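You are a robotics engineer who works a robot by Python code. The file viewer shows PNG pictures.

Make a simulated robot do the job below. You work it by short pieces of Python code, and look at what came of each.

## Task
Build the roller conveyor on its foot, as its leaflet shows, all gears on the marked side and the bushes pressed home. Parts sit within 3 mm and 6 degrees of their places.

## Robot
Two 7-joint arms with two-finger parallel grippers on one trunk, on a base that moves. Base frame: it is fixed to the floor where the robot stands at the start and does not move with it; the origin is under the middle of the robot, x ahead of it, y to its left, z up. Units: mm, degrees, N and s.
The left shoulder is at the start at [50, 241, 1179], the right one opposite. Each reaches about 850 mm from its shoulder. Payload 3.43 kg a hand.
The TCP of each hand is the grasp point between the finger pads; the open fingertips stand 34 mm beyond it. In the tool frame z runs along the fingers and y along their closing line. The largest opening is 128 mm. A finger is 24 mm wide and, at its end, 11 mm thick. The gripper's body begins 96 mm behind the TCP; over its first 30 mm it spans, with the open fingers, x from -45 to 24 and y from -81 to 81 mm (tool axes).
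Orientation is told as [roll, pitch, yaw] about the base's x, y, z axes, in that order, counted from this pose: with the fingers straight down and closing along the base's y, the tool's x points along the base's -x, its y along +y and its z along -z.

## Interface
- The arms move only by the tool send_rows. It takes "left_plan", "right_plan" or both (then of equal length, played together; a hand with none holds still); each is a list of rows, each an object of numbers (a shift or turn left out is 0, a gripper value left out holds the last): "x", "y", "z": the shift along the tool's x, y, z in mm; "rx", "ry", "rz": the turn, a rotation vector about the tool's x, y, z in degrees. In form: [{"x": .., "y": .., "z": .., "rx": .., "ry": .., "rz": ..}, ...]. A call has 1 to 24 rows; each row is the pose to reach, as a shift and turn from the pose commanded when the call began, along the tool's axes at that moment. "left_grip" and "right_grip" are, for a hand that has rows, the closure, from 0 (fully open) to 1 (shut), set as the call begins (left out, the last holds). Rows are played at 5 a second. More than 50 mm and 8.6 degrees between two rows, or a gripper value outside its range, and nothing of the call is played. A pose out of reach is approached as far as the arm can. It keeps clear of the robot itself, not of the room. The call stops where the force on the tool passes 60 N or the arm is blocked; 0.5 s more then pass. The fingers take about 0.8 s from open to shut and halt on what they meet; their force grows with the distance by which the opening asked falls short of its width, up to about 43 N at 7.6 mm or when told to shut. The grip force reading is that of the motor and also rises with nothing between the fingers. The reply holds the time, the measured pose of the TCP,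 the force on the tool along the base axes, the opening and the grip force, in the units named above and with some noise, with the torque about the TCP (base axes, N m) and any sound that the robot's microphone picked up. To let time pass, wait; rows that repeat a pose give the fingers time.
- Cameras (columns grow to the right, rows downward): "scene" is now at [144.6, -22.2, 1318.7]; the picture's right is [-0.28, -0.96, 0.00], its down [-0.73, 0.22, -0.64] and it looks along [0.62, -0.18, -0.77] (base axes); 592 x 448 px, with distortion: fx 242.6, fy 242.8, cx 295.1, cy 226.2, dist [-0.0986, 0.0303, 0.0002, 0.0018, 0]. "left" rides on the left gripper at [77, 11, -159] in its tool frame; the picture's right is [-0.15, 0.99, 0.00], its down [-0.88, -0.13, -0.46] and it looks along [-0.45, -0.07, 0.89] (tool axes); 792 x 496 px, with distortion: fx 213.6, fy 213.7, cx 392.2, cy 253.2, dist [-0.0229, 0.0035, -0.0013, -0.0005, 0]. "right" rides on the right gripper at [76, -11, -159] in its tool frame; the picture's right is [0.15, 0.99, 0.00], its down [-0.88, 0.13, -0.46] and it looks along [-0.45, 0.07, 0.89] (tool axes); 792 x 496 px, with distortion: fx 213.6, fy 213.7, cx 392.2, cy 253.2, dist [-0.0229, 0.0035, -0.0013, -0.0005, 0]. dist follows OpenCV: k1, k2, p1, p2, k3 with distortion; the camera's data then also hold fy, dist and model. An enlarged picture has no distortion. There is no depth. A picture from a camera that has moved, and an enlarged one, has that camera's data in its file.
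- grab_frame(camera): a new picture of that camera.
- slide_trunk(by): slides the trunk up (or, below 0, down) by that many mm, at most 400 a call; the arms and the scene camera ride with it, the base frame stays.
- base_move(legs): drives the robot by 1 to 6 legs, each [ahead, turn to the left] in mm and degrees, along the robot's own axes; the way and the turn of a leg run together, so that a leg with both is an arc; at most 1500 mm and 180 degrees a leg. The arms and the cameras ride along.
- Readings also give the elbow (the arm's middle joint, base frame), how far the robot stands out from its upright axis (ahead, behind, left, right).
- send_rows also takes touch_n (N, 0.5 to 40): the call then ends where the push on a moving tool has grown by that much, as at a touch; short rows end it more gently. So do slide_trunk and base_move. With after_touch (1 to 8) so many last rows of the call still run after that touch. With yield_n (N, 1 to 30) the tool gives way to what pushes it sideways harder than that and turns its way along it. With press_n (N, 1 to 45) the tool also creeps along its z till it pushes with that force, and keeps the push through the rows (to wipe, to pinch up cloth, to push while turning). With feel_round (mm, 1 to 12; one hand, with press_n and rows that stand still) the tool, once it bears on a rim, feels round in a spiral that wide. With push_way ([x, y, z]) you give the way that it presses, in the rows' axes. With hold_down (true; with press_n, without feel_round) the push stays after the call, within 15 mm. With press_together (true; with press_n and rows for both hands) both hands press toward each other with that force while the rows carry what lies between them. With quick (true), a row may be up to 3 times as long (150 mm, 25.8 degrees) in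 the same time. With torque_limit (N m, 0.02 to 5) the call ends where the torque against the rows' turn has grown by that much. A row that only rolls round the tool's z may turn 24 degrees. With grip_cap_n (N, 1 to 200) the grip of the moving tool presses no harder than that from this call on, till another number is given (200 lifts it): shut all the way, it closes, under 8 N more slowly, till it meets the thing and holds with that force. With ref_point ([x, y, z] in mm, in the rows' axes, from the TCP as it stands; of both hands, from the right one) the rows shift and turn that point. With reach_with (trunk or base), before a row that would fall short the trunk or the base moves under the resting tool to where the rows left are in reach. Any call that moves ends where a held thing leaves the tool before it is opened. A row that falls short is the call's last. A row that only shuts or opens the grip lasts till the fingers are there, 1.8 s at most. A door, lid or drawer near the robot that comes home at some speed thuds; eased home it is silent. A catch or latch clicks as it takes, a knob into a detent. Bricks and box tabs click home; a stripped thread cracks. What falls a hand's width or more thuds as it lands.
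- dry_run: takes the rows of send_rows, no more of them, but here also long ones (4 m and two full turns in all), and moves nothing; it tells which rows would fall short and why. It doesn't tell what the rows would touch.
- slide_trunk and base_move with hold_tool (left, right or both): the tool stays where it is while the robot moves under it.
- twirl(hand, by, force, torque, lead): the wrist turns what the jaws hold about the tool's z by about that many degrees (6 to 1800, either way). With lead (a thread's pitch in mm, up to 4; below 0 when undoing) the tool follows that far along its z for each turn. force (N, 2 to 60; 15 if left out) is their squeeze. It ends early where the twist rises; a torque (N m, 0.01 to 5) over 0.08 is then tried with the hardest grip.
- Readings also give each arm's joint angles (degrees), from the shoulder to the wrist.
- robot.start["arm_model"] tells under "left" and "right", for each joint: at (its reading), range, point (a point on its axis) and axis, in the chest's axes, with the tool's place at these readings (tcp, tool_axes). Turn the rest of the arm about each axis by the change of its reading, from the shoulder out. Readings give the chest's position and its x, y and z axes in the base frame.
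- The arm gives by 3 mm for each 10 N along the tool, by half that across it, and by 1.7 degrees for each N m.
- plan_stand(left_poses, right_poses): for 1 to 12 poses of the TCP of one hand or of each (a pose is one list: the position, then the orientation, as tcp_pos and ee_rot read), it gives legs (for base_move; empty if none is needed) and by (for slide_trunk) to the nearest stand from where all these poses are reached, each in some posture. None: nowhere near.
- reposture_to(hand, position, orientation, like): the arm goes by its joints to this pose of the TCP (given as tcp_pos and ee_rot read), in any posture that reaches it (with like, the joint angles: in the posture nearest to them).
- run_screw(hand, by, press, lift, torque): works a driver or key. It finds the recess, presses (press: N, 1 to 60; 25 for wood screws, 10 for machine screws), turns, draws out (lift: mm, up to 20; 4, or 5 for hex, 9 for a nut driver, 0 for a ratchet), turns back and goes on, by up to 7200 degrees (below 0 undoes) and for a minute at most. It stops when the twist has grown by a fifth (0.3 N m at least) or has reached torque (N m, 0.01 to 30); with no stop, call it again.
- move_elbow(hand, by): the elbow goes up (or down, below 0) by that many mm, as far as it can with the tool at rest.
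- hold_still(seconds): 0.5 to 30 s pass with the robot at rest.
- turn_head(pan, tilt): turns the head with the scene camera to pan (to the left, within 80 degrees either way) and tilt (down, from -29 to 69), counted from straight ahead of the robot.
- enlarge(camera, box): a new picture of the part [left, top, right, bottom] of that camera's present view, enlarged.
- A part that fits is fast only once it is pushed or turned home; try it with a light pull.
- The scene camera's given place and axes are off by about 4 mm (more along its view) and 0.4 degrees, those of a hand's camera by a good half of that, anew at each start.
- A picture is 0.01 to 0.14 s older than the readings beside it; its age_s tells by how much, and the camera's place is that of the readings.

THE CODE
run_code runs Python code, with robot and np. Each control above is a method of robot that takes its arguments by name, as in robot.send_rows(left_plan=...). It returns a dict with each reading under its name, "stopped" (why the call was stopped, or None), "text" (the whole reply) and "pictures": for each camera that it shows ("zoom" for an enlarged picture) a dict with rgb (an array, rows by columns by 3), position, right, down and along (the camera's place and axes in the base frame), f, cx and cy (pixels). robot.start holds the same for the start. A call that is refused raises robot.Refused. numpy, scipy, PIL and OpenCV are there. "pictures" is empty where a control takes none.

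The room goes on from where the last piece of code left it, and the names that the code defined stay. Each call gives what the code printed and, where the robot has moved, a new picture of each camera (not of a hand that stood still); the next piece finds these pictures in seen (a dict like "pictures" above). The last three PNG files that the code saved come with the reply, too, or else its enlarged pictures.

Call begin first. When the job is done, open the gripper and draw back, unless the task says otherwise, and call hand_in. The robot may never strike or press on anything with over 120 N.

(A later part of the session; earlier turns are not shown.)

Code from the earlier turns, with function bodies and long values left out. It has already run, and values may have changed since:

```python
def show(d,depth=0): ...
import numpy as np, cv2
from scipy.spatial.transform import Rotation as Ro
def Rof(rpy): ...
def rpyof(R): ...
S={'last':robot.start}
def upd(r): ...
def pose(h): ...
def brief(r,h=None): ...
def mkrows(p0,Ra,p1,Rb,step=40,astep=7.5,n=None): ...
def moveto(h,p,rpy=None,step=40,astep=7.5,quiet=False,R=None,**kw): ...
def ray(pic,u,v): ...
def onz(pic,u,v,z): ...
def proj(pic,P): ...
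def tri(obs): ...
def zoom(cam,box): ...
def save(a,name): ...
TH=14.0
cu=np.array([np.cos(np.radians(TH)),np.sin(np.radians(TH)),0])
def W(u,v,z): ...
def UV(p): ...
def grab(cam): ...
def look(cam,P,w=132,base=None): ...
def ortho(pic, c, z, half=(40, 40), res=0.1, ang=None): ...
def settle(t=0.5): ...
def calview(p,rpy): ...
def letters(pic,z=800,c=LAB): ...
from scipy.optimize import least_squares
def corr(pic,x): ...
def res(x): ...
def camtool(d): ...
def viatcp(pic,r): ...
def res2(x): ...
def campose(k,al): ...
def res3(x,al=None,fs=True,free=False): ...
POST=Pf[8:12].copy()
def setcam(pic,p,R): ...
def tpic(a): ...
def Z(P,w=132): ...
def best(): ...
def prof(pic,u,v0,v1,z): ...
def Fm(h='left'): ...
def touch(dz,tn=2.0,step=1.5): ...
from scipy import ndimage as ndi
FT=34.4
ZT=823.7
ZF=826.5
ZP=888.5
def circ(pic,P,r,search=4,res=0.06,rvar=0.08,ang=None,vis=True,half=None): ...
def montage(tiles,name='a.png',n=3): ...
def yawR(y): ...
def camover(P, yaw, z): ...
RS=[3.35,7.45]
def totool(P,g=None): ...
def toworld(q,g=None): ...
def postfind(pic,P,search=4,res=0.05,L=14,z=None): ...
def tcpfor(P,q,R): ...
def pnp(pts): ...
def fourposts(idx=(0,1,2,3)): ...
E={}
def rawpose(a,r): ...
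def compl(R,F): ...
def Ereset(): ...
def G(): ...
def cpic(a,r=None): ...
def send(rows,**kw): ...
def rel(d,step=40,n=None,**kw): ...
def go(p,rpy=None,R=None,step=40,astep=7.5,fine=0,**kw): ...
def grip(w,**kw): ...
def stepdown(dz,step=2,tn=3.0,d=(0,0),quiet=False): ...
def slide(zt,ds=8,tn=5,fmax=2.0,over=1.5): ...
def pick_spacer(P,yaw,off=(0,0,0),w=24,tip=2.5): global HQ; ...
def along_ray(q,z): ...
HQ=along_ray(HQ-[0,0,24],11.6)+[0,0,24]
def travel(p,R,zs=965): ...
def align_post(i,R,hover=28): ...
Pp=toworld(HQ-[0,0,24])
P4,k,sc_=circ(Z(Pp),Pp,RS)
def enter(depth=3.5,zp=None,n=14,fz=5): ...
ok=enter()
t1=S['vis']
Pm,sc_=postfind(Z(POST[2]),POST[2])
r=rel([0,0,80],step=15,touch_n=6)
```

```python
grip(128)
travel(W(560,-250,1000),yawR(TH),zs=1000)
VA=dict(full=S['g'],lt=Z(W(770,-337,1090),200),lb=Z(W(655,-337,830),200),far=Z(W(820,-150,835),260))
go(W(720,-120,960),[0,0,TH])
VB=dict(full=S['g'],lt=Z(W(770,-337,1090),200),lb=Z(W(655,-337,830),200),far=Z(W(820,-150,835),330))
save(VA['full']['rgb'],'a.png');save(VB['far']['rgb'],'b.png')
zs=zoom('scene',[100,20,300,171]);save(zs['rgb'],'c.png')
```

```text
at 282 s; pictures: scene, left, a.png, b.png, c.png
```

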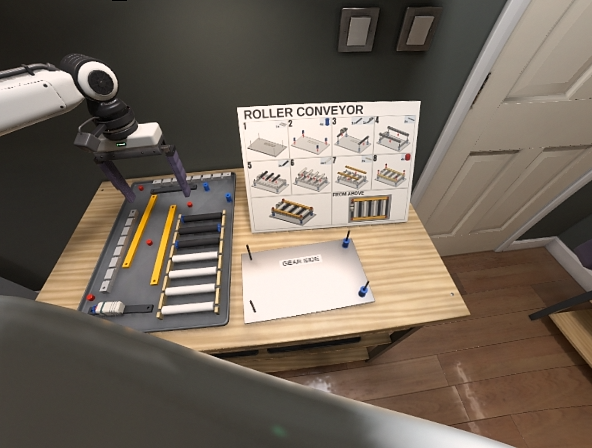

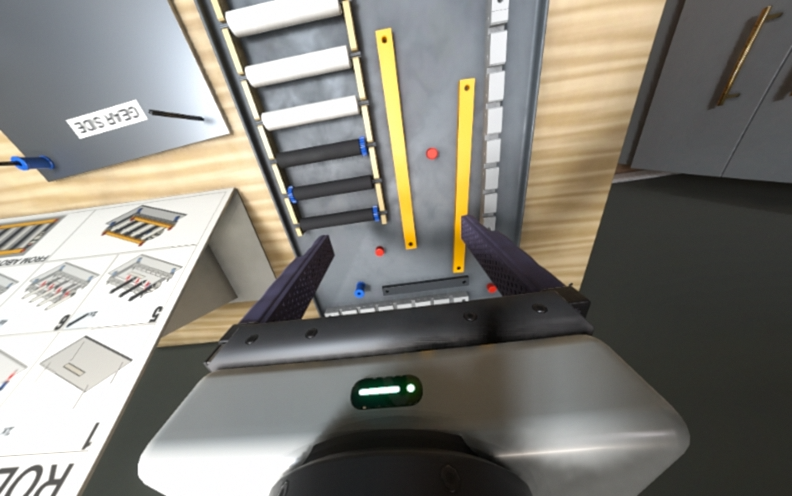

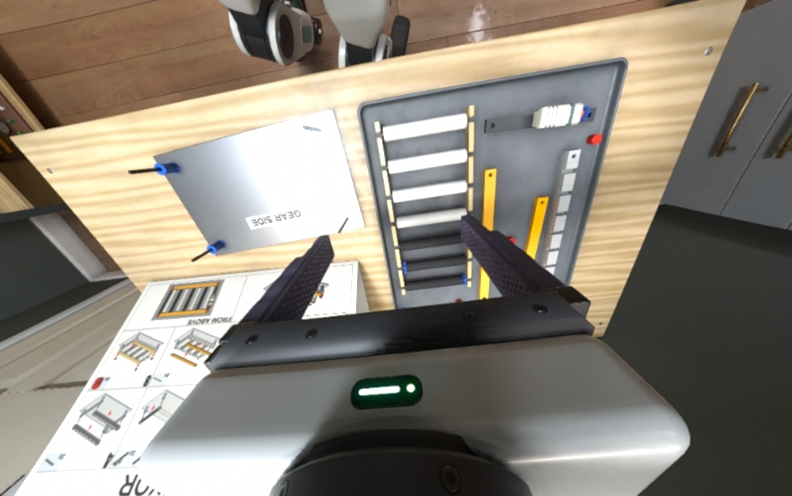

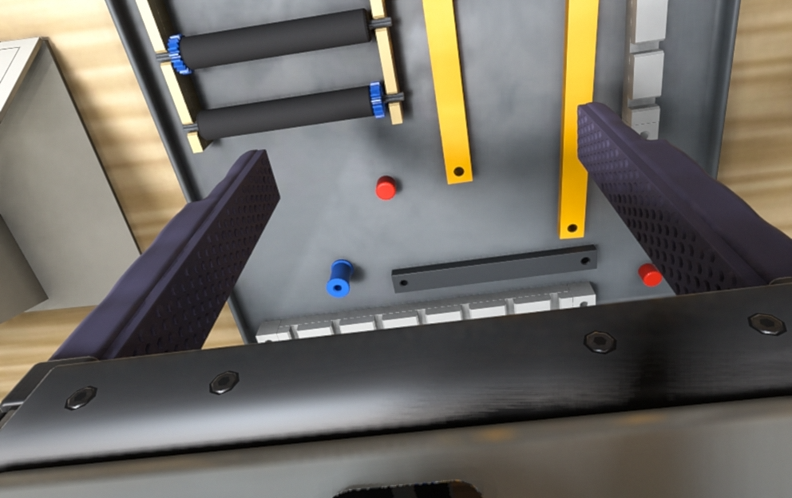

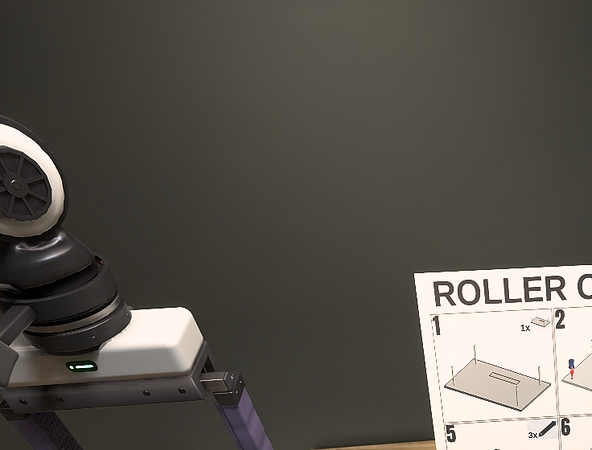

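```python
f_=VB['far']
for k,(uv,z) in dict(B3=((338,288),847.7),R3=((386,190),834),R4=((652,277),834),bar1=((403,282),831.7),bar2=((585,260),831.7),y2=((459,171),831.7),y1=((572,228),831.7),rail2L=((584,305),839.7),rail2R=((268,342),839.7),lf=((47,38),821)).items(): print(k,UV(onz(f_,*uv,z)))
za=zoom('scene',[225,220,385,341]);save(za['rgb'],'a.png')
zb=zoom('scene',[110,150,270,271]);save(zb['rgb'],'b.png')
zc=zoom('scene',[40,40,220,176]);save(zc['rgb'],'c.png')
print(proj(za,POST))
```

```text
B3 [ 838.73 -192.23  847.7 ]
R3 [ 777.71 -149.16  834.  ]
R4 [872.52  21.93 834.  ]
bar1 [ 852.3  -150.58  831.7 ]
bar2 [852.75 -23.51 831.7 ]
y2 [ 772.61 -101.75  831.7 ]
y1 [825.46 -32.06 831.7 ]
rail2L [885.35 -26.57 839.7 ]
rail2R [ 885.2  -256.63  839.7 ]
lf [ 658.   -326.62  821.  ]
[[ 82.02 289.1 ]
 [ 73.35  86.74]
 [510.69 220.3 ]
 [441.62  36.26]]
at 282 s; pictures: a.png, b.png, c.png
```

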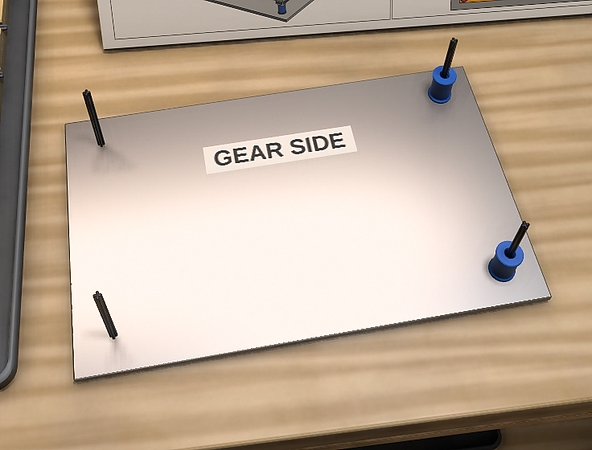

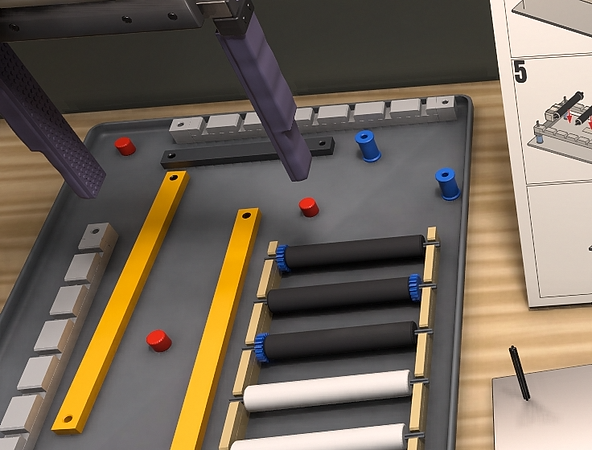

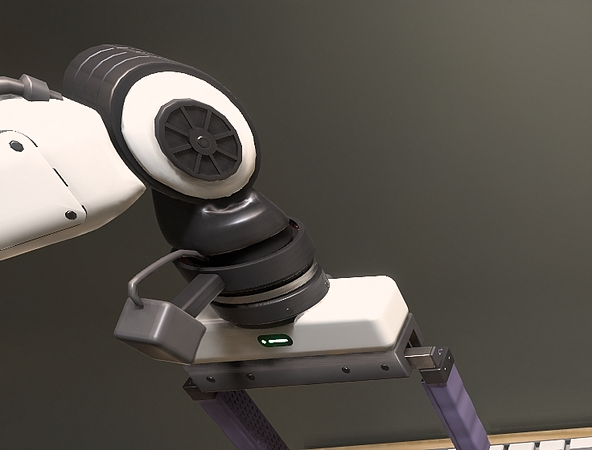

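```python
sobs=[(za,(97,294),POST[0]),(za,(87,92),POST[1]),(za,(525,224),POST[2]),(za,(455,40),POST[3]),
(za,(113,336),POST[0]-[0,0,62]),(za,(102,144),POST[1]-[0,0,62]),
(zb,(365,135),W(838.7,-192.2,847.7)),(zb,(172,156),W(852.75,-23.5,831.7)),(zb,(248,215),W(772.6,-101.75,831.7)),(zb,(174,177),W(825.5,-32.1,831.7))]
def rs(x): return np.r_[np.concatenate([(proj(corr(p,x),P)[0]-uv)*0.5 for p,uv,P in sobs]),x[:3]/8,x[3:]/0.8]
t=least_squares(rs,np.zeros(6));XS=t.x;print(XS,t.fun[:-6])
def spic(p): return corr(p,XS)
print('B4',UV(onz(spic(zb),446,174,847.7)),'R2',UV(onz(spic(zb),157,337,834)),'railfar',UV(onz(spic(zb),97,231,839.7)),'y1near',UV(onz(spic(zb),68,419,831.7)))
sc=spic(seen['scene']);fb=VB['full']
o,d1=ray(fb,236,188);_,d2=ray(fb,78,494);n=np.cross(d1,d2)
for uv in ((249,232),(238,108)):
    oo,dd=ray(sc,*uv);print('leaflet edge',UV(oo+dd*((o-oo)@n)/(dd@n)))
print('table back',UV(onz(spic(zb),300,100,821)),'tray far rim',UV(onz(spic(zb),300,104,833)))
# body
zc_=spic(zc);im=zc['rgb'].copy()
for x in (-45,24):
  for y in (-81,81):
    for z in (-96,-126,-160):
        u,v=proj(zc_,toworld([x,y,z]))[0];cv2.circle(im,(int(u),int(v)),2,(0,255,0),-1)
for a_ in np.radians(np.arange(0,360,15)):
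    u,v=proj(zc_,toworld([45*np.cos(a_),45*np.sin(a_),-170]))[0];cv2.circle(im,(int(u),int(v)),1,(255,0,0),-1)
u,v=proj(zc_,toworld([0,0,-236]))[0];cv2.circle(im,(int(u),int(v)),3,(255,255,0),-1)
save(im,'a.png')
```

```text
[-2.51 -0.58 -0.33  0.24 -0.57  0.19] [-0.13  0.03 -0.07 -0.11  0.27  0.4  -0.16  0.11  0.37 -0.58  0.2   0.07 -0.95  0.53  0.47 -0.19 -0.77 -0.13  0.52 -0.13]
B4 [ 783.07 -265.51  847.7 ] R2 [654.08 -63.55 834.  ] railfar [761.06   7.75 839.7 ] y1near [593.32 -20.22 831.7 ]
leaflet edge [ 657.51 -322.79  828.43]
leaflet edge [ 807.43 -335.65 1081.55]
table back [ 929.28 -115.11  821.  ] tray far rim [ 907.83 -122.9   833.  ]
at 282 s; pictures: a.png
```

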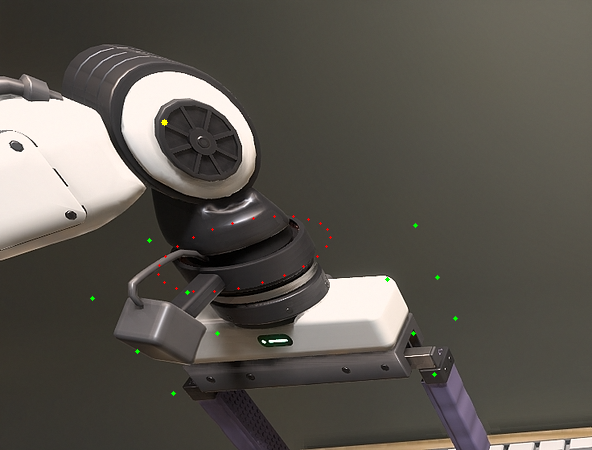

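```python
def pick_spacer(P,R,off=(0,0,0),w=24,tip=2.5):
    global HQ
    off=np.array(off,float); grip(w)
    P=np.array([P[0],P[1],ZT+24.]); ax=R[:,2]*FT
    go(P+off+[0,0,12]-ax,R=R,fine=1)
    P,k,sc_=circ(Z(P),P,RS);T=[S['vis']];print('seen',UV(P),k)
    go(P+off+[0,0,4]-ax,R=R)
    r=go(np.array([P[0]+off[0],P[1]+off[1],ZT+tip])-ax,R=R,step=4,touch_n=3.5)
    if r['stopped']: montage(T);return False
    P,k,sc_=circ(Z(P),P,RS);print('before',UV(P),k,totool(P),Fm())
    print(grip(0,grip_cap_n=20),Fm())
    P,k,sc_=circ(Z(P),P,RS);q=totool(P);T.append(S['vis']);print('gripped',q,k)
    rel([0,0,40],step=15)
    Pp=toworld(q);P4,k,sc_=circ(Z(Pp),Pp,RS);T.append(S['vis']);HQ=totool(P4-[0,0,24]);print('lifted',k,HQ,S['last']['left_gripper_width']);montage(T)
    return True
B3=W(838.7,-192.2,847.7);B4=W(783,-265.5,847.7)
go(W(820,-185,920),[0,0,TH])
img,f=ortho(Z(B4,200),B4,833,half=(50,50),res=0.125);save(img,'b.png')
P,k,sc_=circ(Z(B4),B4,RS);print('B4',UV(P),k);B4=P
pick_spacer(B3,yawR(TH))
print(S['last']['left_joint angles'])
```

```text
B4 [ 785.23 -263.24  847.7 ] 0.9935171914167188
seen [ 840.42 -192.68  847.7 ] 0.9907078629204445
before [ 840.59 -192.73  847.7 ] 0.9913455955347855 [-0.35 -0.13 12.41] [ 0.15 -0.03 -0.33]
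(14.9, 20.9) [ 0.15 -0.13 -0.33]
gripped [-0.41  0.2  12.41] 0.9898355442326306
lifted 1.0052998112476135 [-0.49  0.28 36.41] 14.9
[85.5, 41.4, -93.0, 46.1, 91.7, -83.4, 26.2]
at 299 s; pictures: scene, left, b.png, a.png
```

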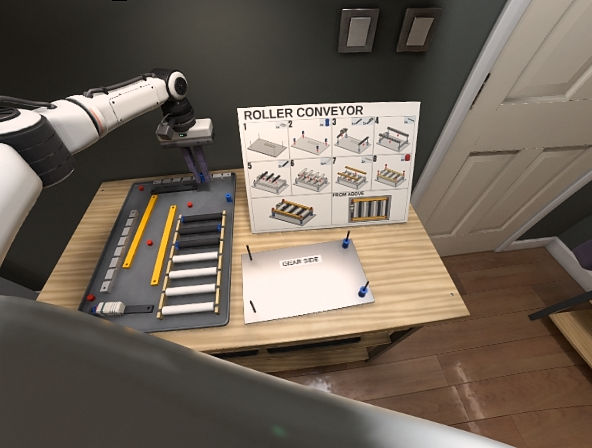

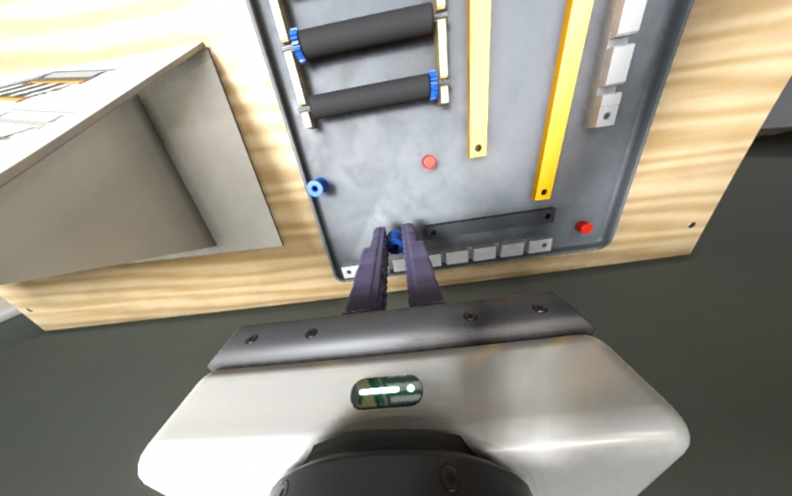

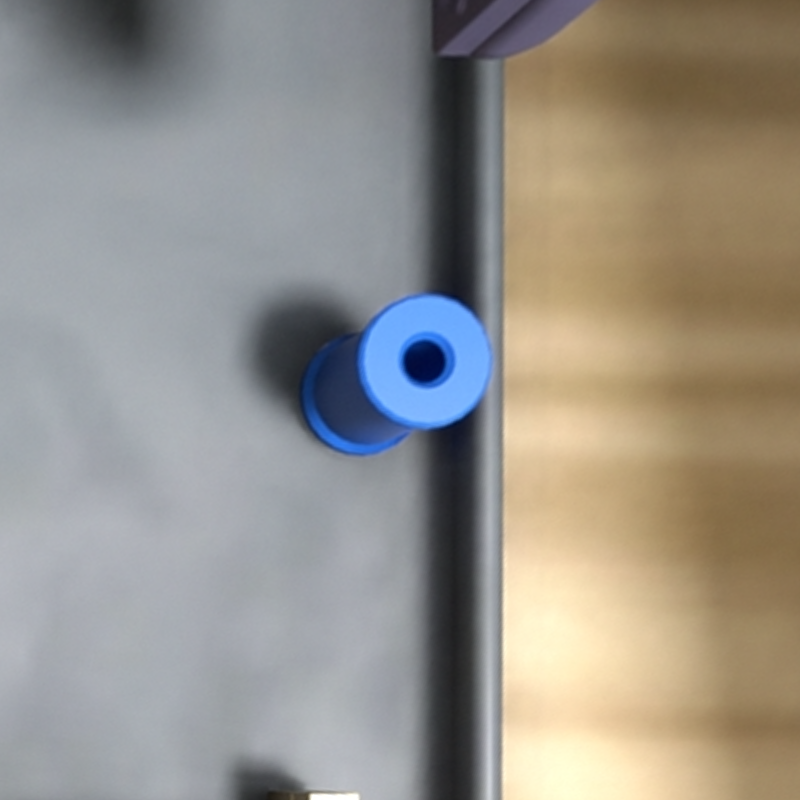

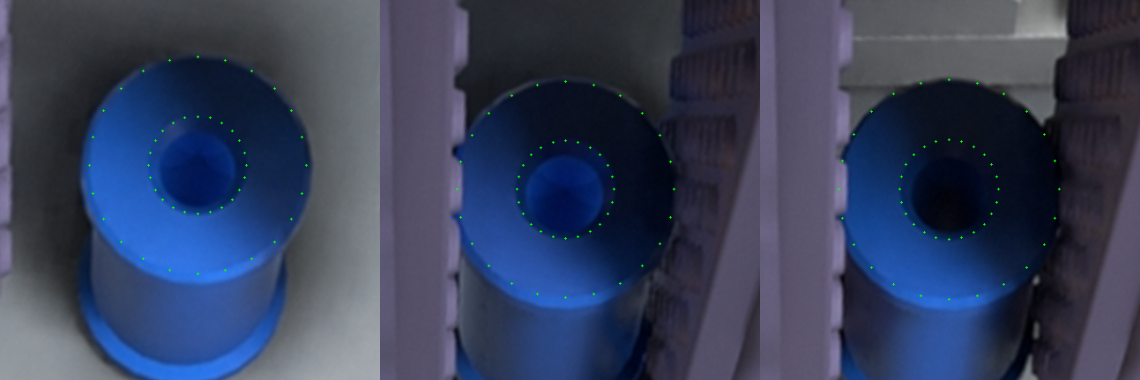

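```python
def place_spacer(i,R,bias=0.6):
    d=align_post(i,R);T=[S['vis']]
    if np.linalg.norm(d[:2])>1.5: montage(T);print('check');return
    b=W(-bias,0,0)
    stepdown(-d[2]-2.5,step=4,d=(d+b)[:2])
    stepdown(7,step=1)
    if not enter(): montage(T);print('not entered');return
    e=slide(ZF)
    Pm,sc_=postfind(Z(POST[i]),POST[i]);print('end',e,UV(Pm),totool(Pm)-HQ);T.append(S['vis']);montage(T)
    if abs(e)<2.5:
        print(grip(30)); r=rel([0,0,80],step=15,touch_n=6);print(r['stopped'])
        save(Z(POST[i]-[0,0,40])['rgb'],'b.png')
go(W(820,-185,950));go(W(640,-190,965))
place_spacer(1,yawR(TH))
```

```text
post [ 575.51 -327.52  888.5 ] 3.18 off [ -0.73   1.62 -28.71]
post [ 576.1 -327.3  888.5] 3.17 off [  0.55   0.39 -27.83]
  down 25.3  [ 575.17 -327.37  890.41] F [ 0.38 -0.11 -0.18] T [-0.02, 0.02, 0.03]
  down 7.0 STOP [ 575.46 -328.71  887.24] F [1.06 0.43 0.61] T [0.04, -0.05, -0.02]
  enter [ 575.62 -328.84  887.09] [1.25 1.49 2.71] [0.05, -0.04, -0.04]
  enter [ 575.88 -328.72  886.74] [2.24 0.56 2.51] [0.05, -0.15, -0.02]
  enter [ 576.06 -328.52  886.4 ] [1.22 0.54 2.67] [0.06, -0.01, -0.01]
  enter [ 575.96 -328.35  885.43] [0.78 0.55 1.11] [-0.01, -0.03, 0.01]
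  enter [ 575.8  -328.3   884.48] [ 0.33  0.01 -0.01] [0.01, 0.0, 0.02]
  down 8.0  [ 575.78 -328.12  876.42] F [-0.23  0.3   0.34] T [0.0, -0.02, 0.0]
  down 8.0  [ 575.75 -328.38  868.84] F [-0.01 -2.4   0.74] T [-0.03, 0.01, 0.0]
  down 8.0  [ 575.74 -328.21  860.65] F [ 0.47 -0.28 -0.06] T [-0.05, -0.02, -0.01]
  down 8.0  [ 575.72 -328.3   852.63] F [ 1.07 -1.87  0.08] T [-0.05, -0.01, 0.01]
  down 8.0  [ 575.66 -328.28  844.68] F [-0.88 -0.68 -0.07] T [0.01, 0.03, 0.0]
  down 8.0  [ 575.74 -328.21  836.6 ] F [ 0.4   0.18 -0.06] T [0.0, 0.0, 0.0]
  down 8.0  [ 575.76 -328.21  828.48] F [ 0.32  0.94 -0.07] T [0.01, 0.01, -0.01]
  down 1.0  [ 575.79 -328.1   827.41] F [-0.27  0.17  0.13] T [0.0, -0.03, -0.01]
  down 0.7  [ 575.76 -328.09  826.74] F [ 0.13  0.2  -0.45] T [0.0, 0.01, -0.02]
  down 0.7  [ 575.78 -328.11  826.04] F [ 0.2  -0.22 -0.08] T [-0.04, -0.01, 0.02]
  down 0.7  [ 575.87 -328.2   825.69] F [ 0.51 -0.38  1.15] T [0.03, 0.0, 0.01]
  down 0.7  [ 575.89 -328.22  825.18] F [ 0.52 -0.41  1.61] T [0.02, -0.02, 0.01]
  down 0.7  [ 575.8  -328.29  825.48] F [ 0.5  -1.28  4.85] T [-0.03, 0.03, 0.01]
end -1.0231412399790543 [ 575.29 -328.16  888.5 ] [  0.49   0.12 -63.02]
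(29.9, 0.1)
None
at 340 s; pictures: scene, left, a.png, b.png
```

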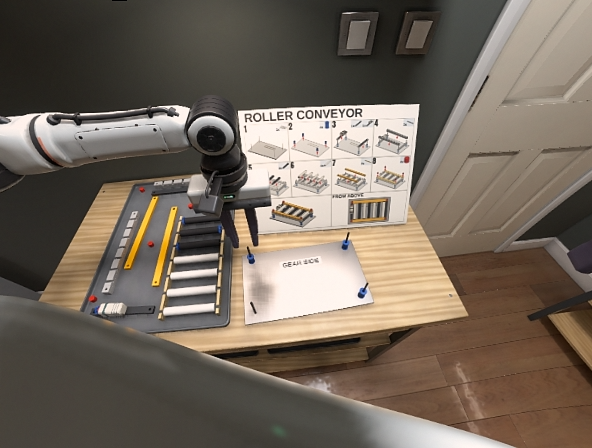

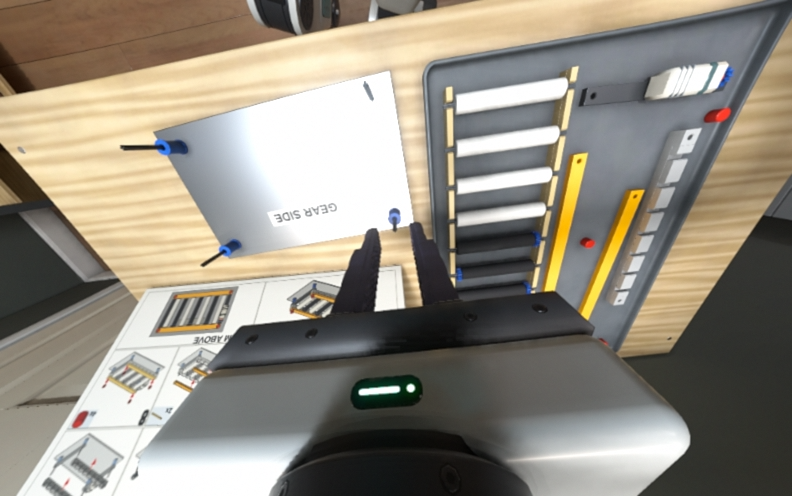

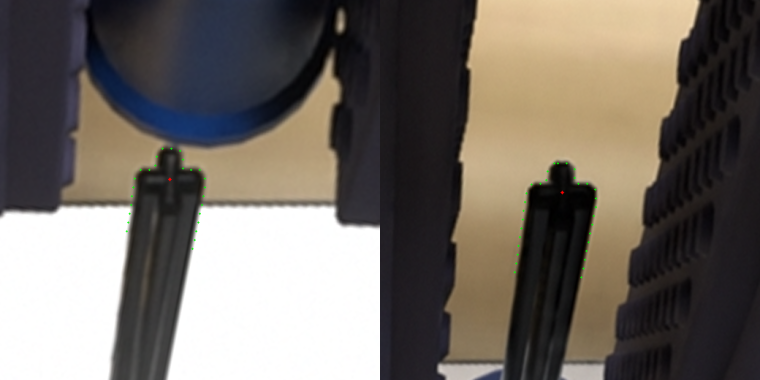

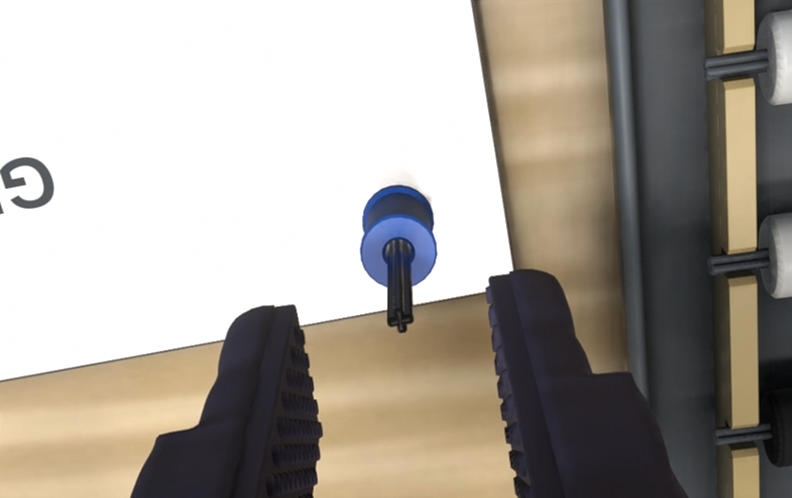

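```python
def rotw(axis,deg): return Ro.from_rotvec(np.array(axis,float)*np.radians(deg)).as_matrix()
EZ=np.array([0,0,1.])
R4_=rotw(cu,-10)@yawR(TH-90)
print(UV(R4_[:,2]),UV(R4_[:,0]))
go(W(580,-200,965),[0,0,TH]);go(W(740,-170,950),R=R4_);go(W(785,-225,930),R=R4_)
pick_spacer(B4,R4_,off=W(0,3.5,0),tip=4.5)
print(S['last']['left_joint angles'])
```

```text
[ 0.   -0.17 -0.98] [ 0.    0.98 -0.17]
seen [ 785.12 -263.68  847.7 ] 0.9924581951984276
before [ 784.61 -262.77  847.7 ] 0.9858010022182407 [-5.98 -0.49 15.64] [-0.13  0.01 -0.18]
(15.2, 16.9) [ 0.01 -0.15  0.29]
gripped [-6.2   0.39 15.68] 0.9841773863544471
lifted 0.9870367725525437 [-2.14  0.39 39.33] 15.2
[78.8, 49.6, -83.8, 68.2, 91.8, -78.9, -51.3]
at 356 s; pictures: scene, left, a.png
```

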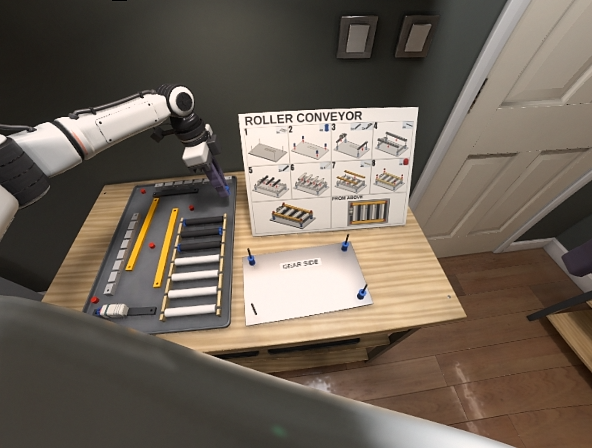

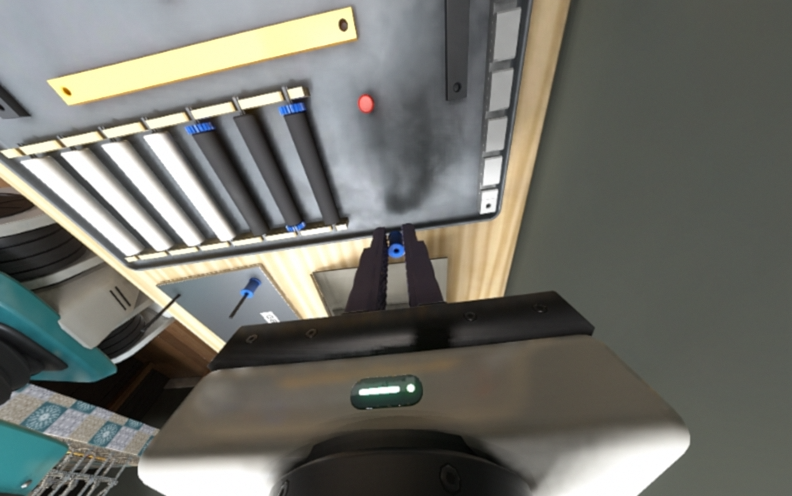

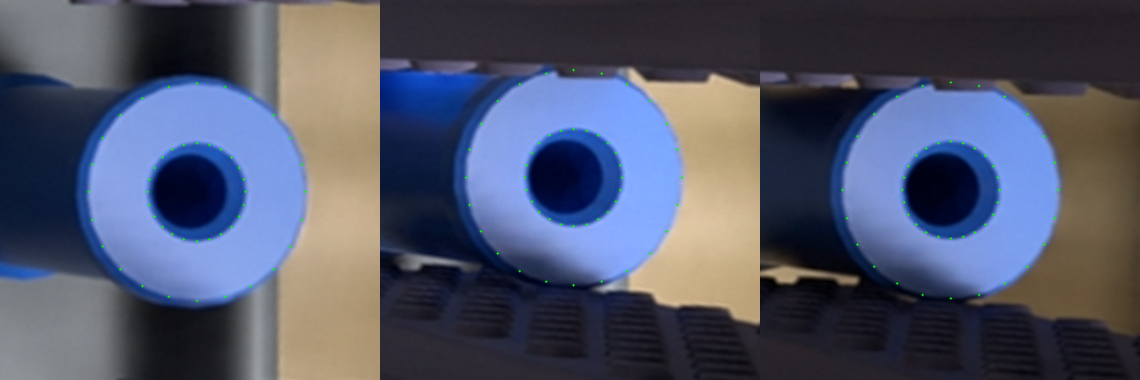

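```python
go(W(785,-215,950),step=25);go(W(620,-200,965))
place_spacer(0,R4_,bias=0)
print(S['last']['left_joint angles'])
```

```text
MSG ['left hand out of reach, approached as far as the arm can: row 6 (row 6: joint 4 at its end (1 is at the shoulder); short by 13.0 mm and 0.0 degrees)']
  MSG ['left hand out of reach, approached as far as the arm can: row 1 (row 1: joint 4 at its end (1 is at the shoulder); short by 10.0 mm and 0.0 degrees)']
post [ 447.81 -333.54  888.5 ] 3.45 off [ -7.9   -0.41 -32.64]
  MSG ['left hand out of reach, approached as far as the arm can: row 1 (row 1: joint 4 at its end (1 is at the shoulder); short by 8.0 mm and 1.0 degrees)']
post [ 447.23 -333.92  888.5 ] 3.58 off [ -7.55  -0.18 -31.79]
check
[76.1, 58.3, -78.6, 143.8, 83.1, -86.4, 16.1]
at 364 s; pictures: scene, left, a.png
```

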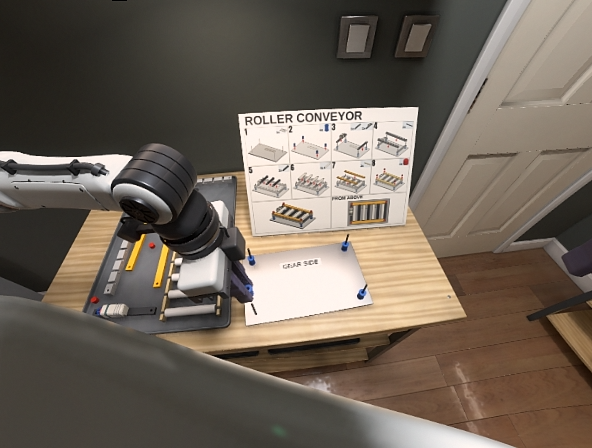

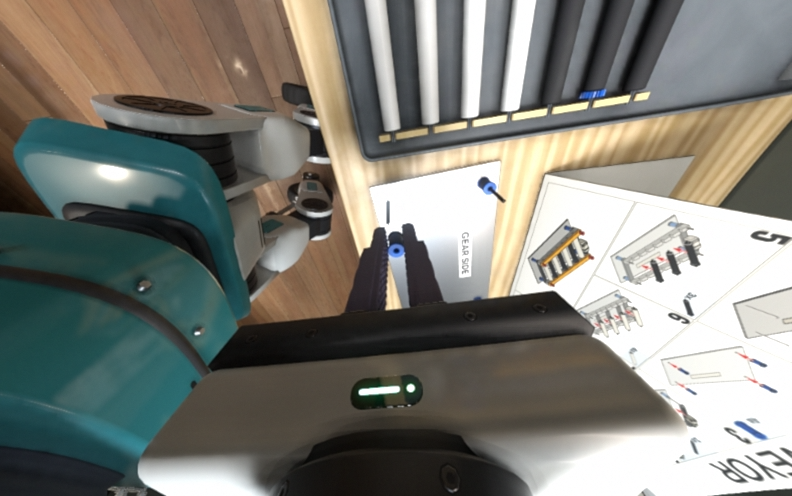

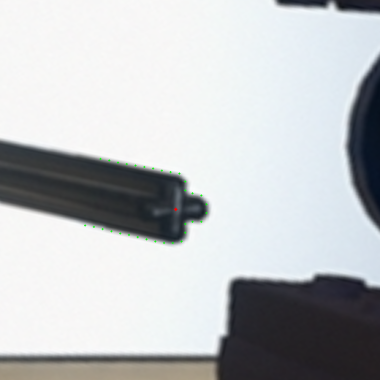

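```python
R5=rotw(EZ,-80)@R4_
go(E['p']+W(25,-10,15));go(E['p'].copy(),R=R5)
place_spacer(0,R5,bias=0)
print(S['last']['left_joint angles'])
```

```text
post [ 448.64 -334.05  888.5 ] 3.73 off [  0.     0.58 -28.  ]
post [ 448.29 -333.62  888.5 ] 3.81 off [ -0.06   0.56 -28.06]
  down 25.6  [ 448.34 -333.33  890.83] F [-0.18 -0.38 -0.15] T [-0.02, 0.02, 0.02]
  down 7.0 STOP [ 449.07 -331.97  889.44] F [ 1.18 -0.42  0.52] T [0.0, -0.07, 0.01]
  enter [ 449.36 -332.13  889.11] [ 1.14 -0.26  1.9 ] [0.01, 0.0, 0.0]
  enter [ 449.47 -332.43  888.71] [ 0.53 -2.22  2.69] [-0.11, -0.03, 0.05]
  enter [ 449.62 -332.69  888.35] [ 0.89 -1.5   2.39] [-0.04, -0.01, -0.01]
  enter [ 449.76 -332.87  888.3 ] [ 0.77 -1.34  3.25] [-0.05, -0.01, 0.05]
  enter [ 449.78 -333.11  886.73] [ 0.8  -0.84 -0.21] [-0.02, -0.03, -0.01]
  enter [ 449.71 -333.07  886.11] [ 0.09 -0.77 -0.3 ] [-0.08, -0.08, -0.02]
  enter [ 449.65 -333.14  885.47] [-0.2  -0.59  0.06] [0.0, 0.02, -0.01]
  enter [ 449.64 -333.12  884.69] [ 0.21 -0.36  0.18] [0.0, 0.0, -0.01]
  down 8.0  [ 449.67 -333.17  876.59] F [-0.15 -0.34 -0.1 ] T [-0.03, -0.04, -0.04]
  down 8.0  [ 449.59 -333.18  868.56] F [ 0.27 -0.33  0.09] T [0.0, 0.02, 0.04]
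  down 8.0  [ 449.54 -333.24  860.54] F [-0.26  0.22 -0.32] T [0.03, -0.01, 0.0]
  down 8.0  [ 449.47 -333.36  852.46] F [-0.14 -0.02 -0.34] T [-0.02, 0.04, 0.01]
  down 8.0  [ 449.81 -333.53  844.56] F [ 2.46 -0.33  0.58] T [-0.05, -0.08, 0.01]
  down 8.0  [ 449.8  -333.14  836.65] F [-0.15  2.69  1.35] T [0.05, -0.01, -0.01]
  down 8.0  [ 449.78 -333.39  828.3 ] F [ 0.15  0.41 -0.4 ] T [0.01, -0.03, -0.01]
  down 0.8  [ 449.89 -333.41  827.47] F [-0.07  0.04 -0.21] T [0.03, -0.01, -0.02]
  down 0.7  [ 450.02 -333.37  827.42] F [-0.13  0.35  2.38] T [0.03, 0.01, 0.0]
end 0.92189473762528 [ 449.4  -333.25  888.5 ] [-11.38  -0.25 -60.01]
(30.1, 0.1)
None
[72.2, 50.9, -77.6, 131.9, 90.1, -92.5, -68.1]
at 402 s; pictures: scene, left, a.png, b.png
```

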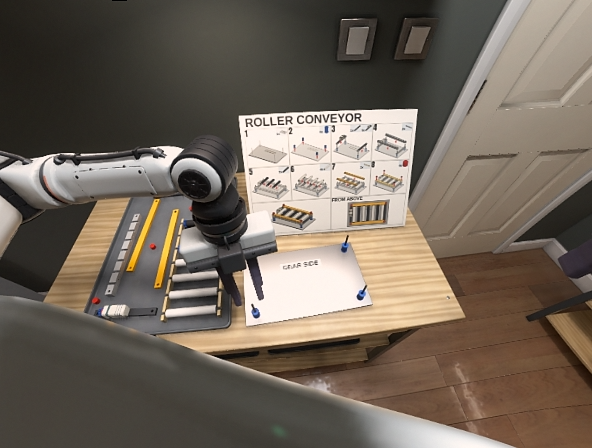

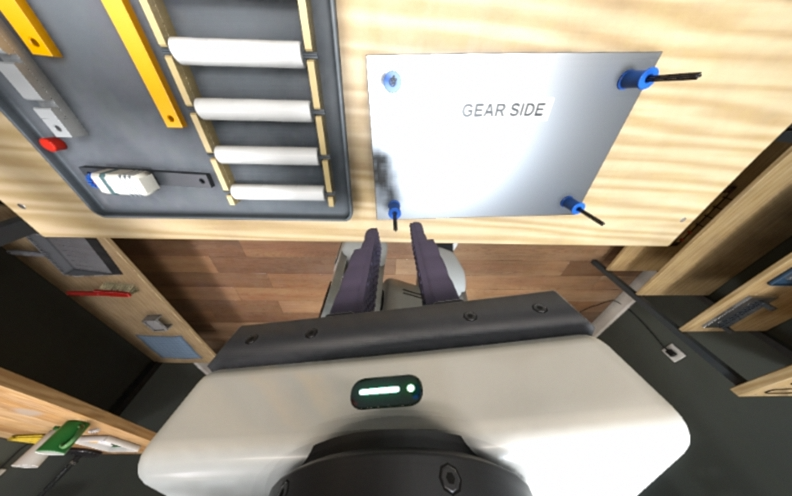

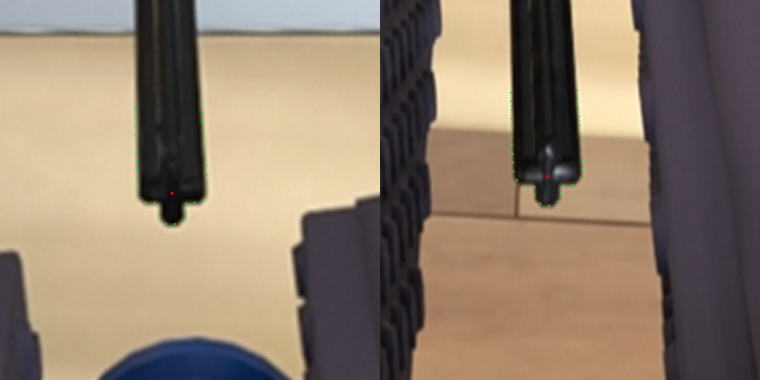

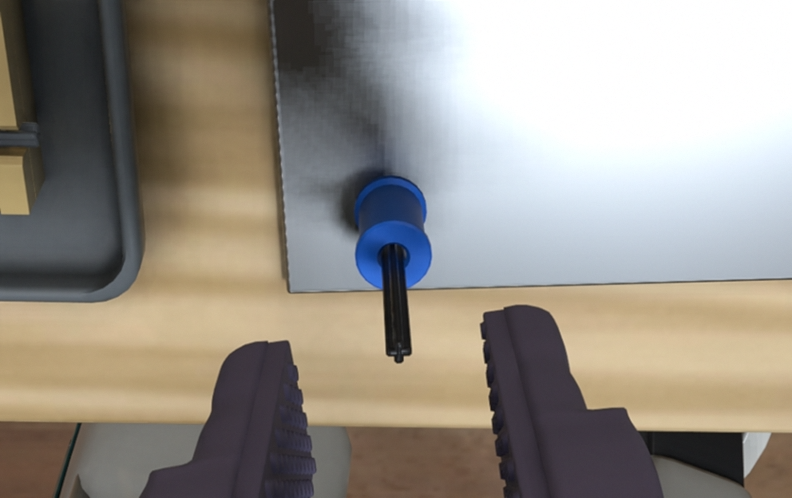

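```python
grip(60)
go(W(500,-300,970),[0,0,TH-60]);go(W(540,-100,960),[0,0,TH+30]);go(W(490,45,925),[0,0,TH+90])
print(S['last']['left_joint angles'],S['last']['chest position'],S['last']['trunk travel left (down, up)'])
MB=W(481,-38,831.7);z=Z(MB,200)
img,f=ortho(z,MB,831.7,half=(80,25),res=0.14);img2,f=ortho(z,MB,850,half=(80,25),res=0.14);save(np.vstack([img,img2]),'a.png')
RH=[3.4]
h1,k1,_=circ(Z(W(478.3,-101.5,831.7)),W(478.3,-101.5,831.7),RH);t1=S['vis']
h2,k2,_=circ(Z(W(483.7,25.5,831.7)),W(483.7,25.5,831.7),RH);montage([t1,S['vis']],'b.png')
print(UV(h1),UV(h2),k1,k2,np.linalg.norm(h1-h2))
save(zoom('scene',[70,270,170,346])['rgb'],'c.png')
```

```text
[71.2, 124.6, -91.5, 125.9, 88.6, -69.9, 113.0] [216.3, -327.7, 1213.6] [-385.0, 17.0]
[ 477.77 -101.43  831.7 ] [483.42  25.03 831.7 ] 0.9720116463620088 0.9694376241875937 126.58619152903186
at 413 s; pictures: scene, left, a.png, b.png, c.png
```

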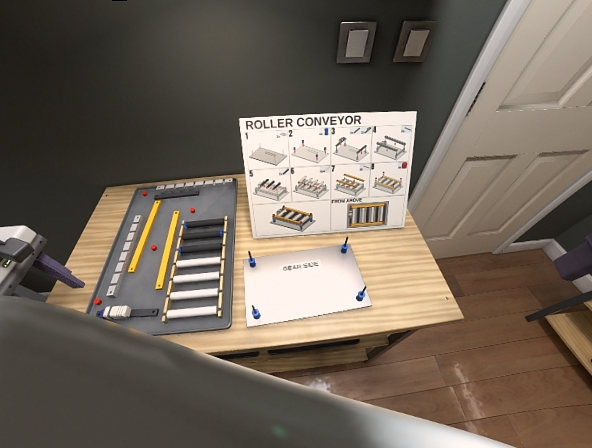

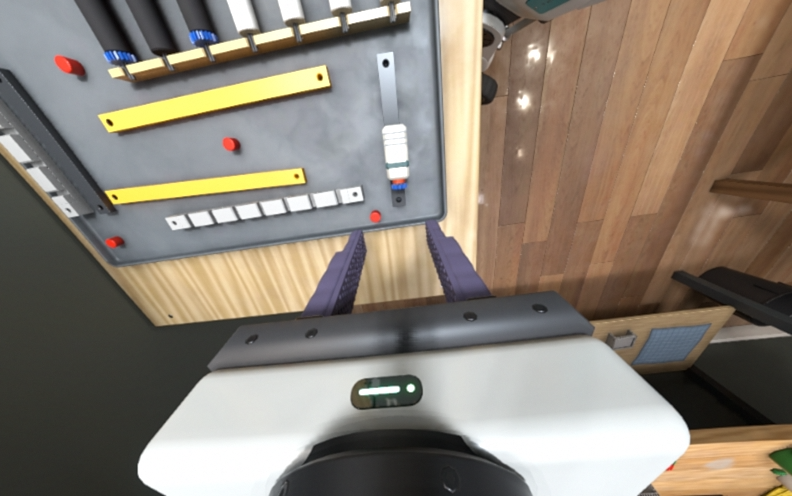

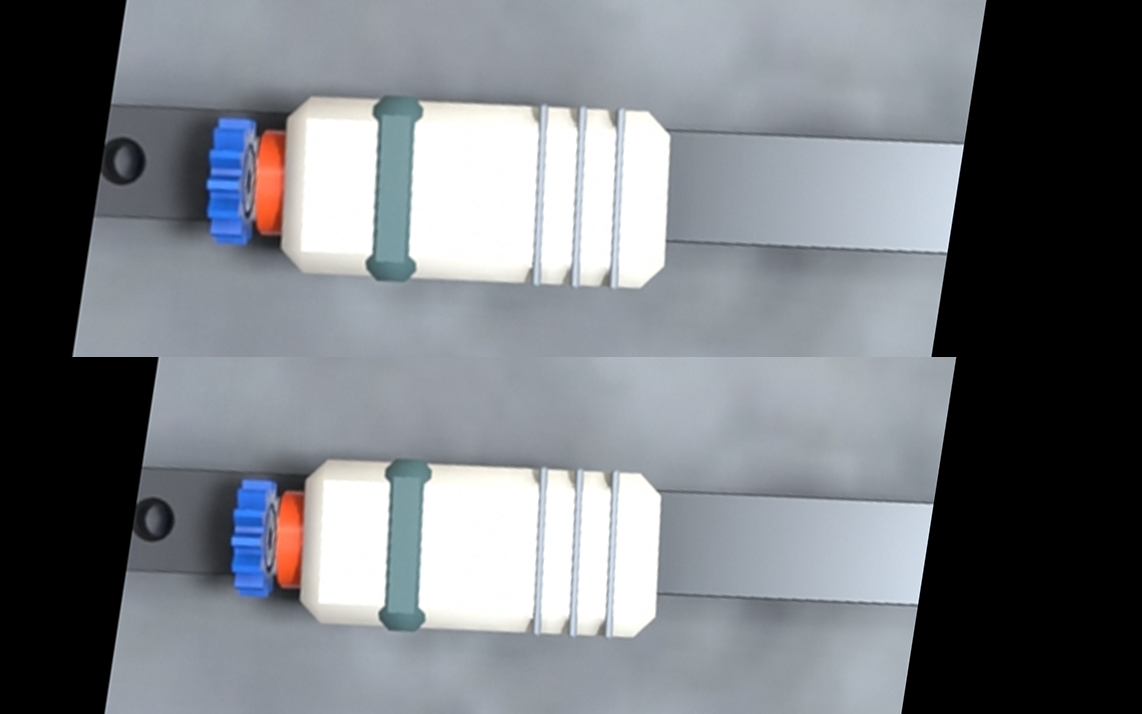

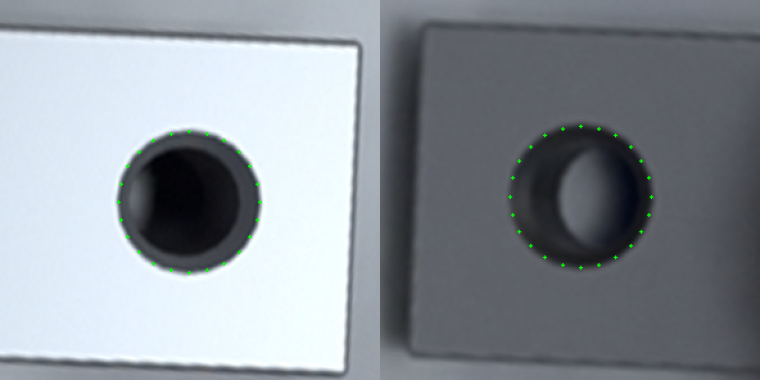

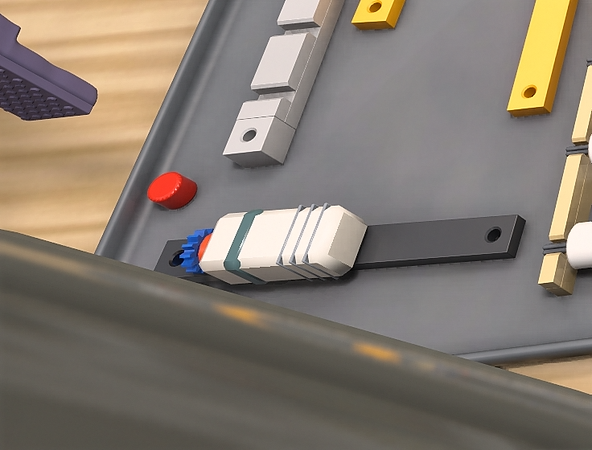

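```python
def edgefit(pic,A,B,off,search=1.5,res=0.05,nseg=12):
    # edge parallel to A->B (same z), 'off' mm to its left; returns offsets at A and B, rms
    A=np.array(A,float);B=np.array(B,float);d=B-A;L=np.linalg.norm(d[:2]);ang=np.degrees(np.arctan2(d[1],d[0]));n=np.array([-d[1],d[0],0])/L
    img,f=ortho(pic,(A+B)/2+n*off,(A[2]+B[2])/2,half=(search+0.6,L/2),res=res,ang=ang)
    I=np.sqrt(img.astype(np.float32));H,Wd=I.shape[:2];ts=[];os_=[]
    for k in range(nseg):
        pr=I[k*H//nseg:(k+1)*H//nseg].mean(0);g=np.linalg.norm(ndi.gaussian_filter1d(pr,0.12/res,axis=0,order=1),axis=1);g[:8]=0;g[-8:]=0
        i=g.argmax();den=g[i-1]-2*g[i]+g[i+1];i=i+(0.5*(g[i-1]-g[i+1])/den if den<0 else 0)
        ts.append(1-(k+.5)/nseg);os_.append(off-(i-Wd/2)*res)
    ts=np.array(ts);os_=np.array(os_)
    t=least_squares(lambda x:x[0]+(x[1]-x[0])*ts-os_,[np.median(os_)]*2,loss='soft_l1',f_scale=0.05)
    return t.x,np.std(t.fun)
dv=(h2-h1)/np.linalg.norm(h2-h1);ym=np.degrees(np.arctan2(dv[1],dv[0]));Rm=yawR(ym);nl=np.array([-dv[1],dv[0],0])
print(ym-TH)
gp=h1+dv*69+nl*1.9
grip(36)
go([gp[0],gp[1],858+FT+6],R=Rm,fine=1)
h1b,k1,_=circ(Z(h1),h1,RH);print(UV(h1b),k1)
gp=h1b+dv*69+nl*1.9
r=go([gp[0],gp[1],832+FT],R=Rm,step=4,touch_n=3.5)
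save(Z(h1+dv*63,260)['rgb'],'a.png')
def barmeas(q1,yaw0,a=6,b=48,hw=7.9):
    P=toworld(q1);z=Z(P);P,k,_=circ(z,P,RH);d=E['R']@Ro.from_rotvec([0,0,yaw0],degrees=True).apply([-1,0,0]);d[2]=0;d/=np.linalg.norm(d)
    z=Z(P+d*(a+b)/2);e1,s1=edgefit(z,P+d*a,P+d*b,hw);e2,s2=edgefit(z,P+d*a,P+d*b,-hw)
    an=[np.degrees((e[1]-e[0])/(b-a)) for e in (e1,e2)]
    print('hole',totool(P),round(k,3),'edges',e1,e2,np.round([s1,s2],3),'ang',np.round(an,2))
    return totool(P),yaw0-np.mean(an)
q1,yw=barmeas(totool(h1b),0)
```

```text
87.43894601314115
[ 478.03 -102.07  831.7 ] 0.9815270929343934
hole [69.33 -2.26 34.79] 0.978 edges [7.96 8.11] [-7.84 -7.71] [0.19 0.01] ang [0.21 0.19]
at 421 s; pictures: scene, left, a.png
```

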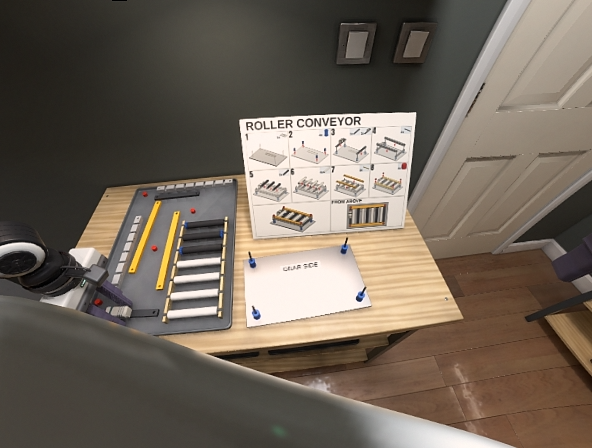

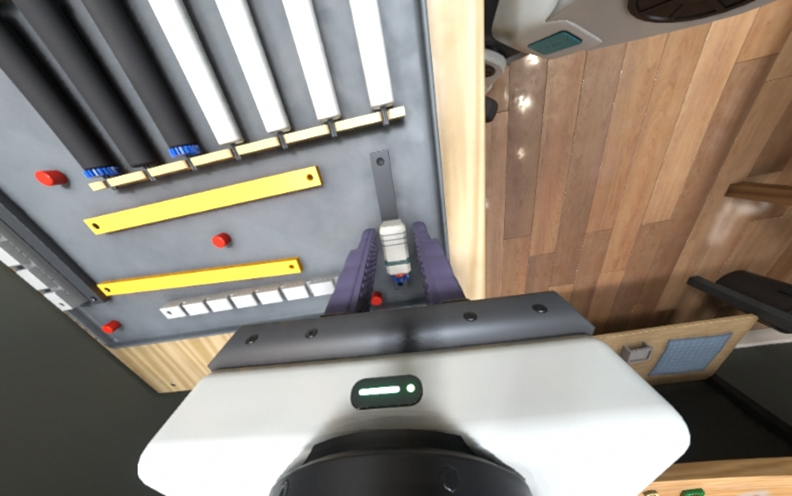

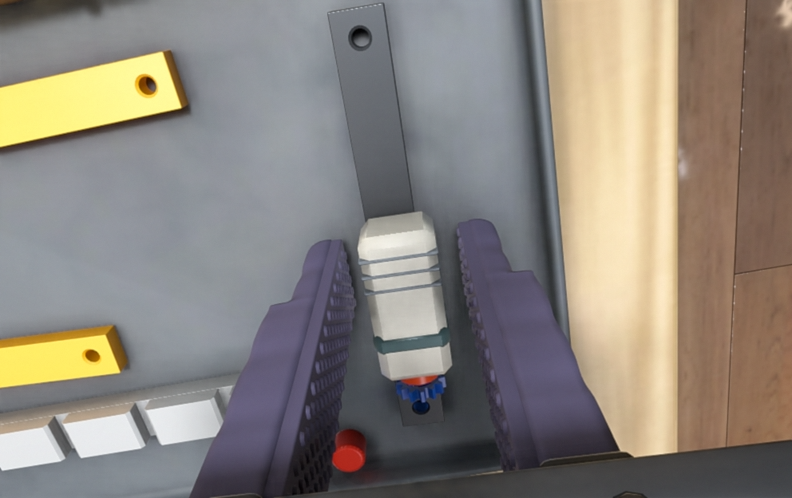

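```python
RH=[3.32]
def holes(qs,search=2):
    out=[];T=[]
    for q in qs:
        P=toworld(q);P,k,sc_=circ(Z(P),P,RH,search=search,half=9);out.append(totool(P));T.append(S['vis'])
    out=np.array(out);d=out[1]-out[0];print('holes',out[0],out[1],'len %.2f yaw %.2f'%(np.linalg.norm(d),np.degrees(np.arctan2(-d[1],-d[0]))))
    return out,T
Q,T0=holes([q1,q1+[-127,0,0]])
print(grip(0,grip_cap_n=35),Fm())
Q,T1=holes(Q)
rel([0,0,45],step=10);print(Fm(),S['last']['left_torque'])
Q,T2=holes(Q);montage(T0+T1+T2,n=2);barmeas(Q[0],0)
save(Z(toworld(Q.mean(0)),260)['rgb'],'b.png')
```

```text
holes [69.34 -2.26 34.79] [-56.58  -1.91  34.79] len 125.92 yaw -0.16
(21.7, 33.9) [-0.13  0.07  0.07]
holes [69.34 -1.75 34.79] [-56.36  -1.49  34.79] len 125.70 yaw -0.12
[0.21 0.28 0.08] [0.02, 0.01, 0.01]
holes [69.34 -1.73 34.79] [-56.31  -1.48  34.79] len 125.65 yaw -0.11
hole [69.34 -1.73 34.79] 1.001 edges [7.97 8.02] [-7.83 -7.72] [0.01 0.01] ang [0.07 0.15]
at 424 s; pictures: scene, left, a.png, b.png
```

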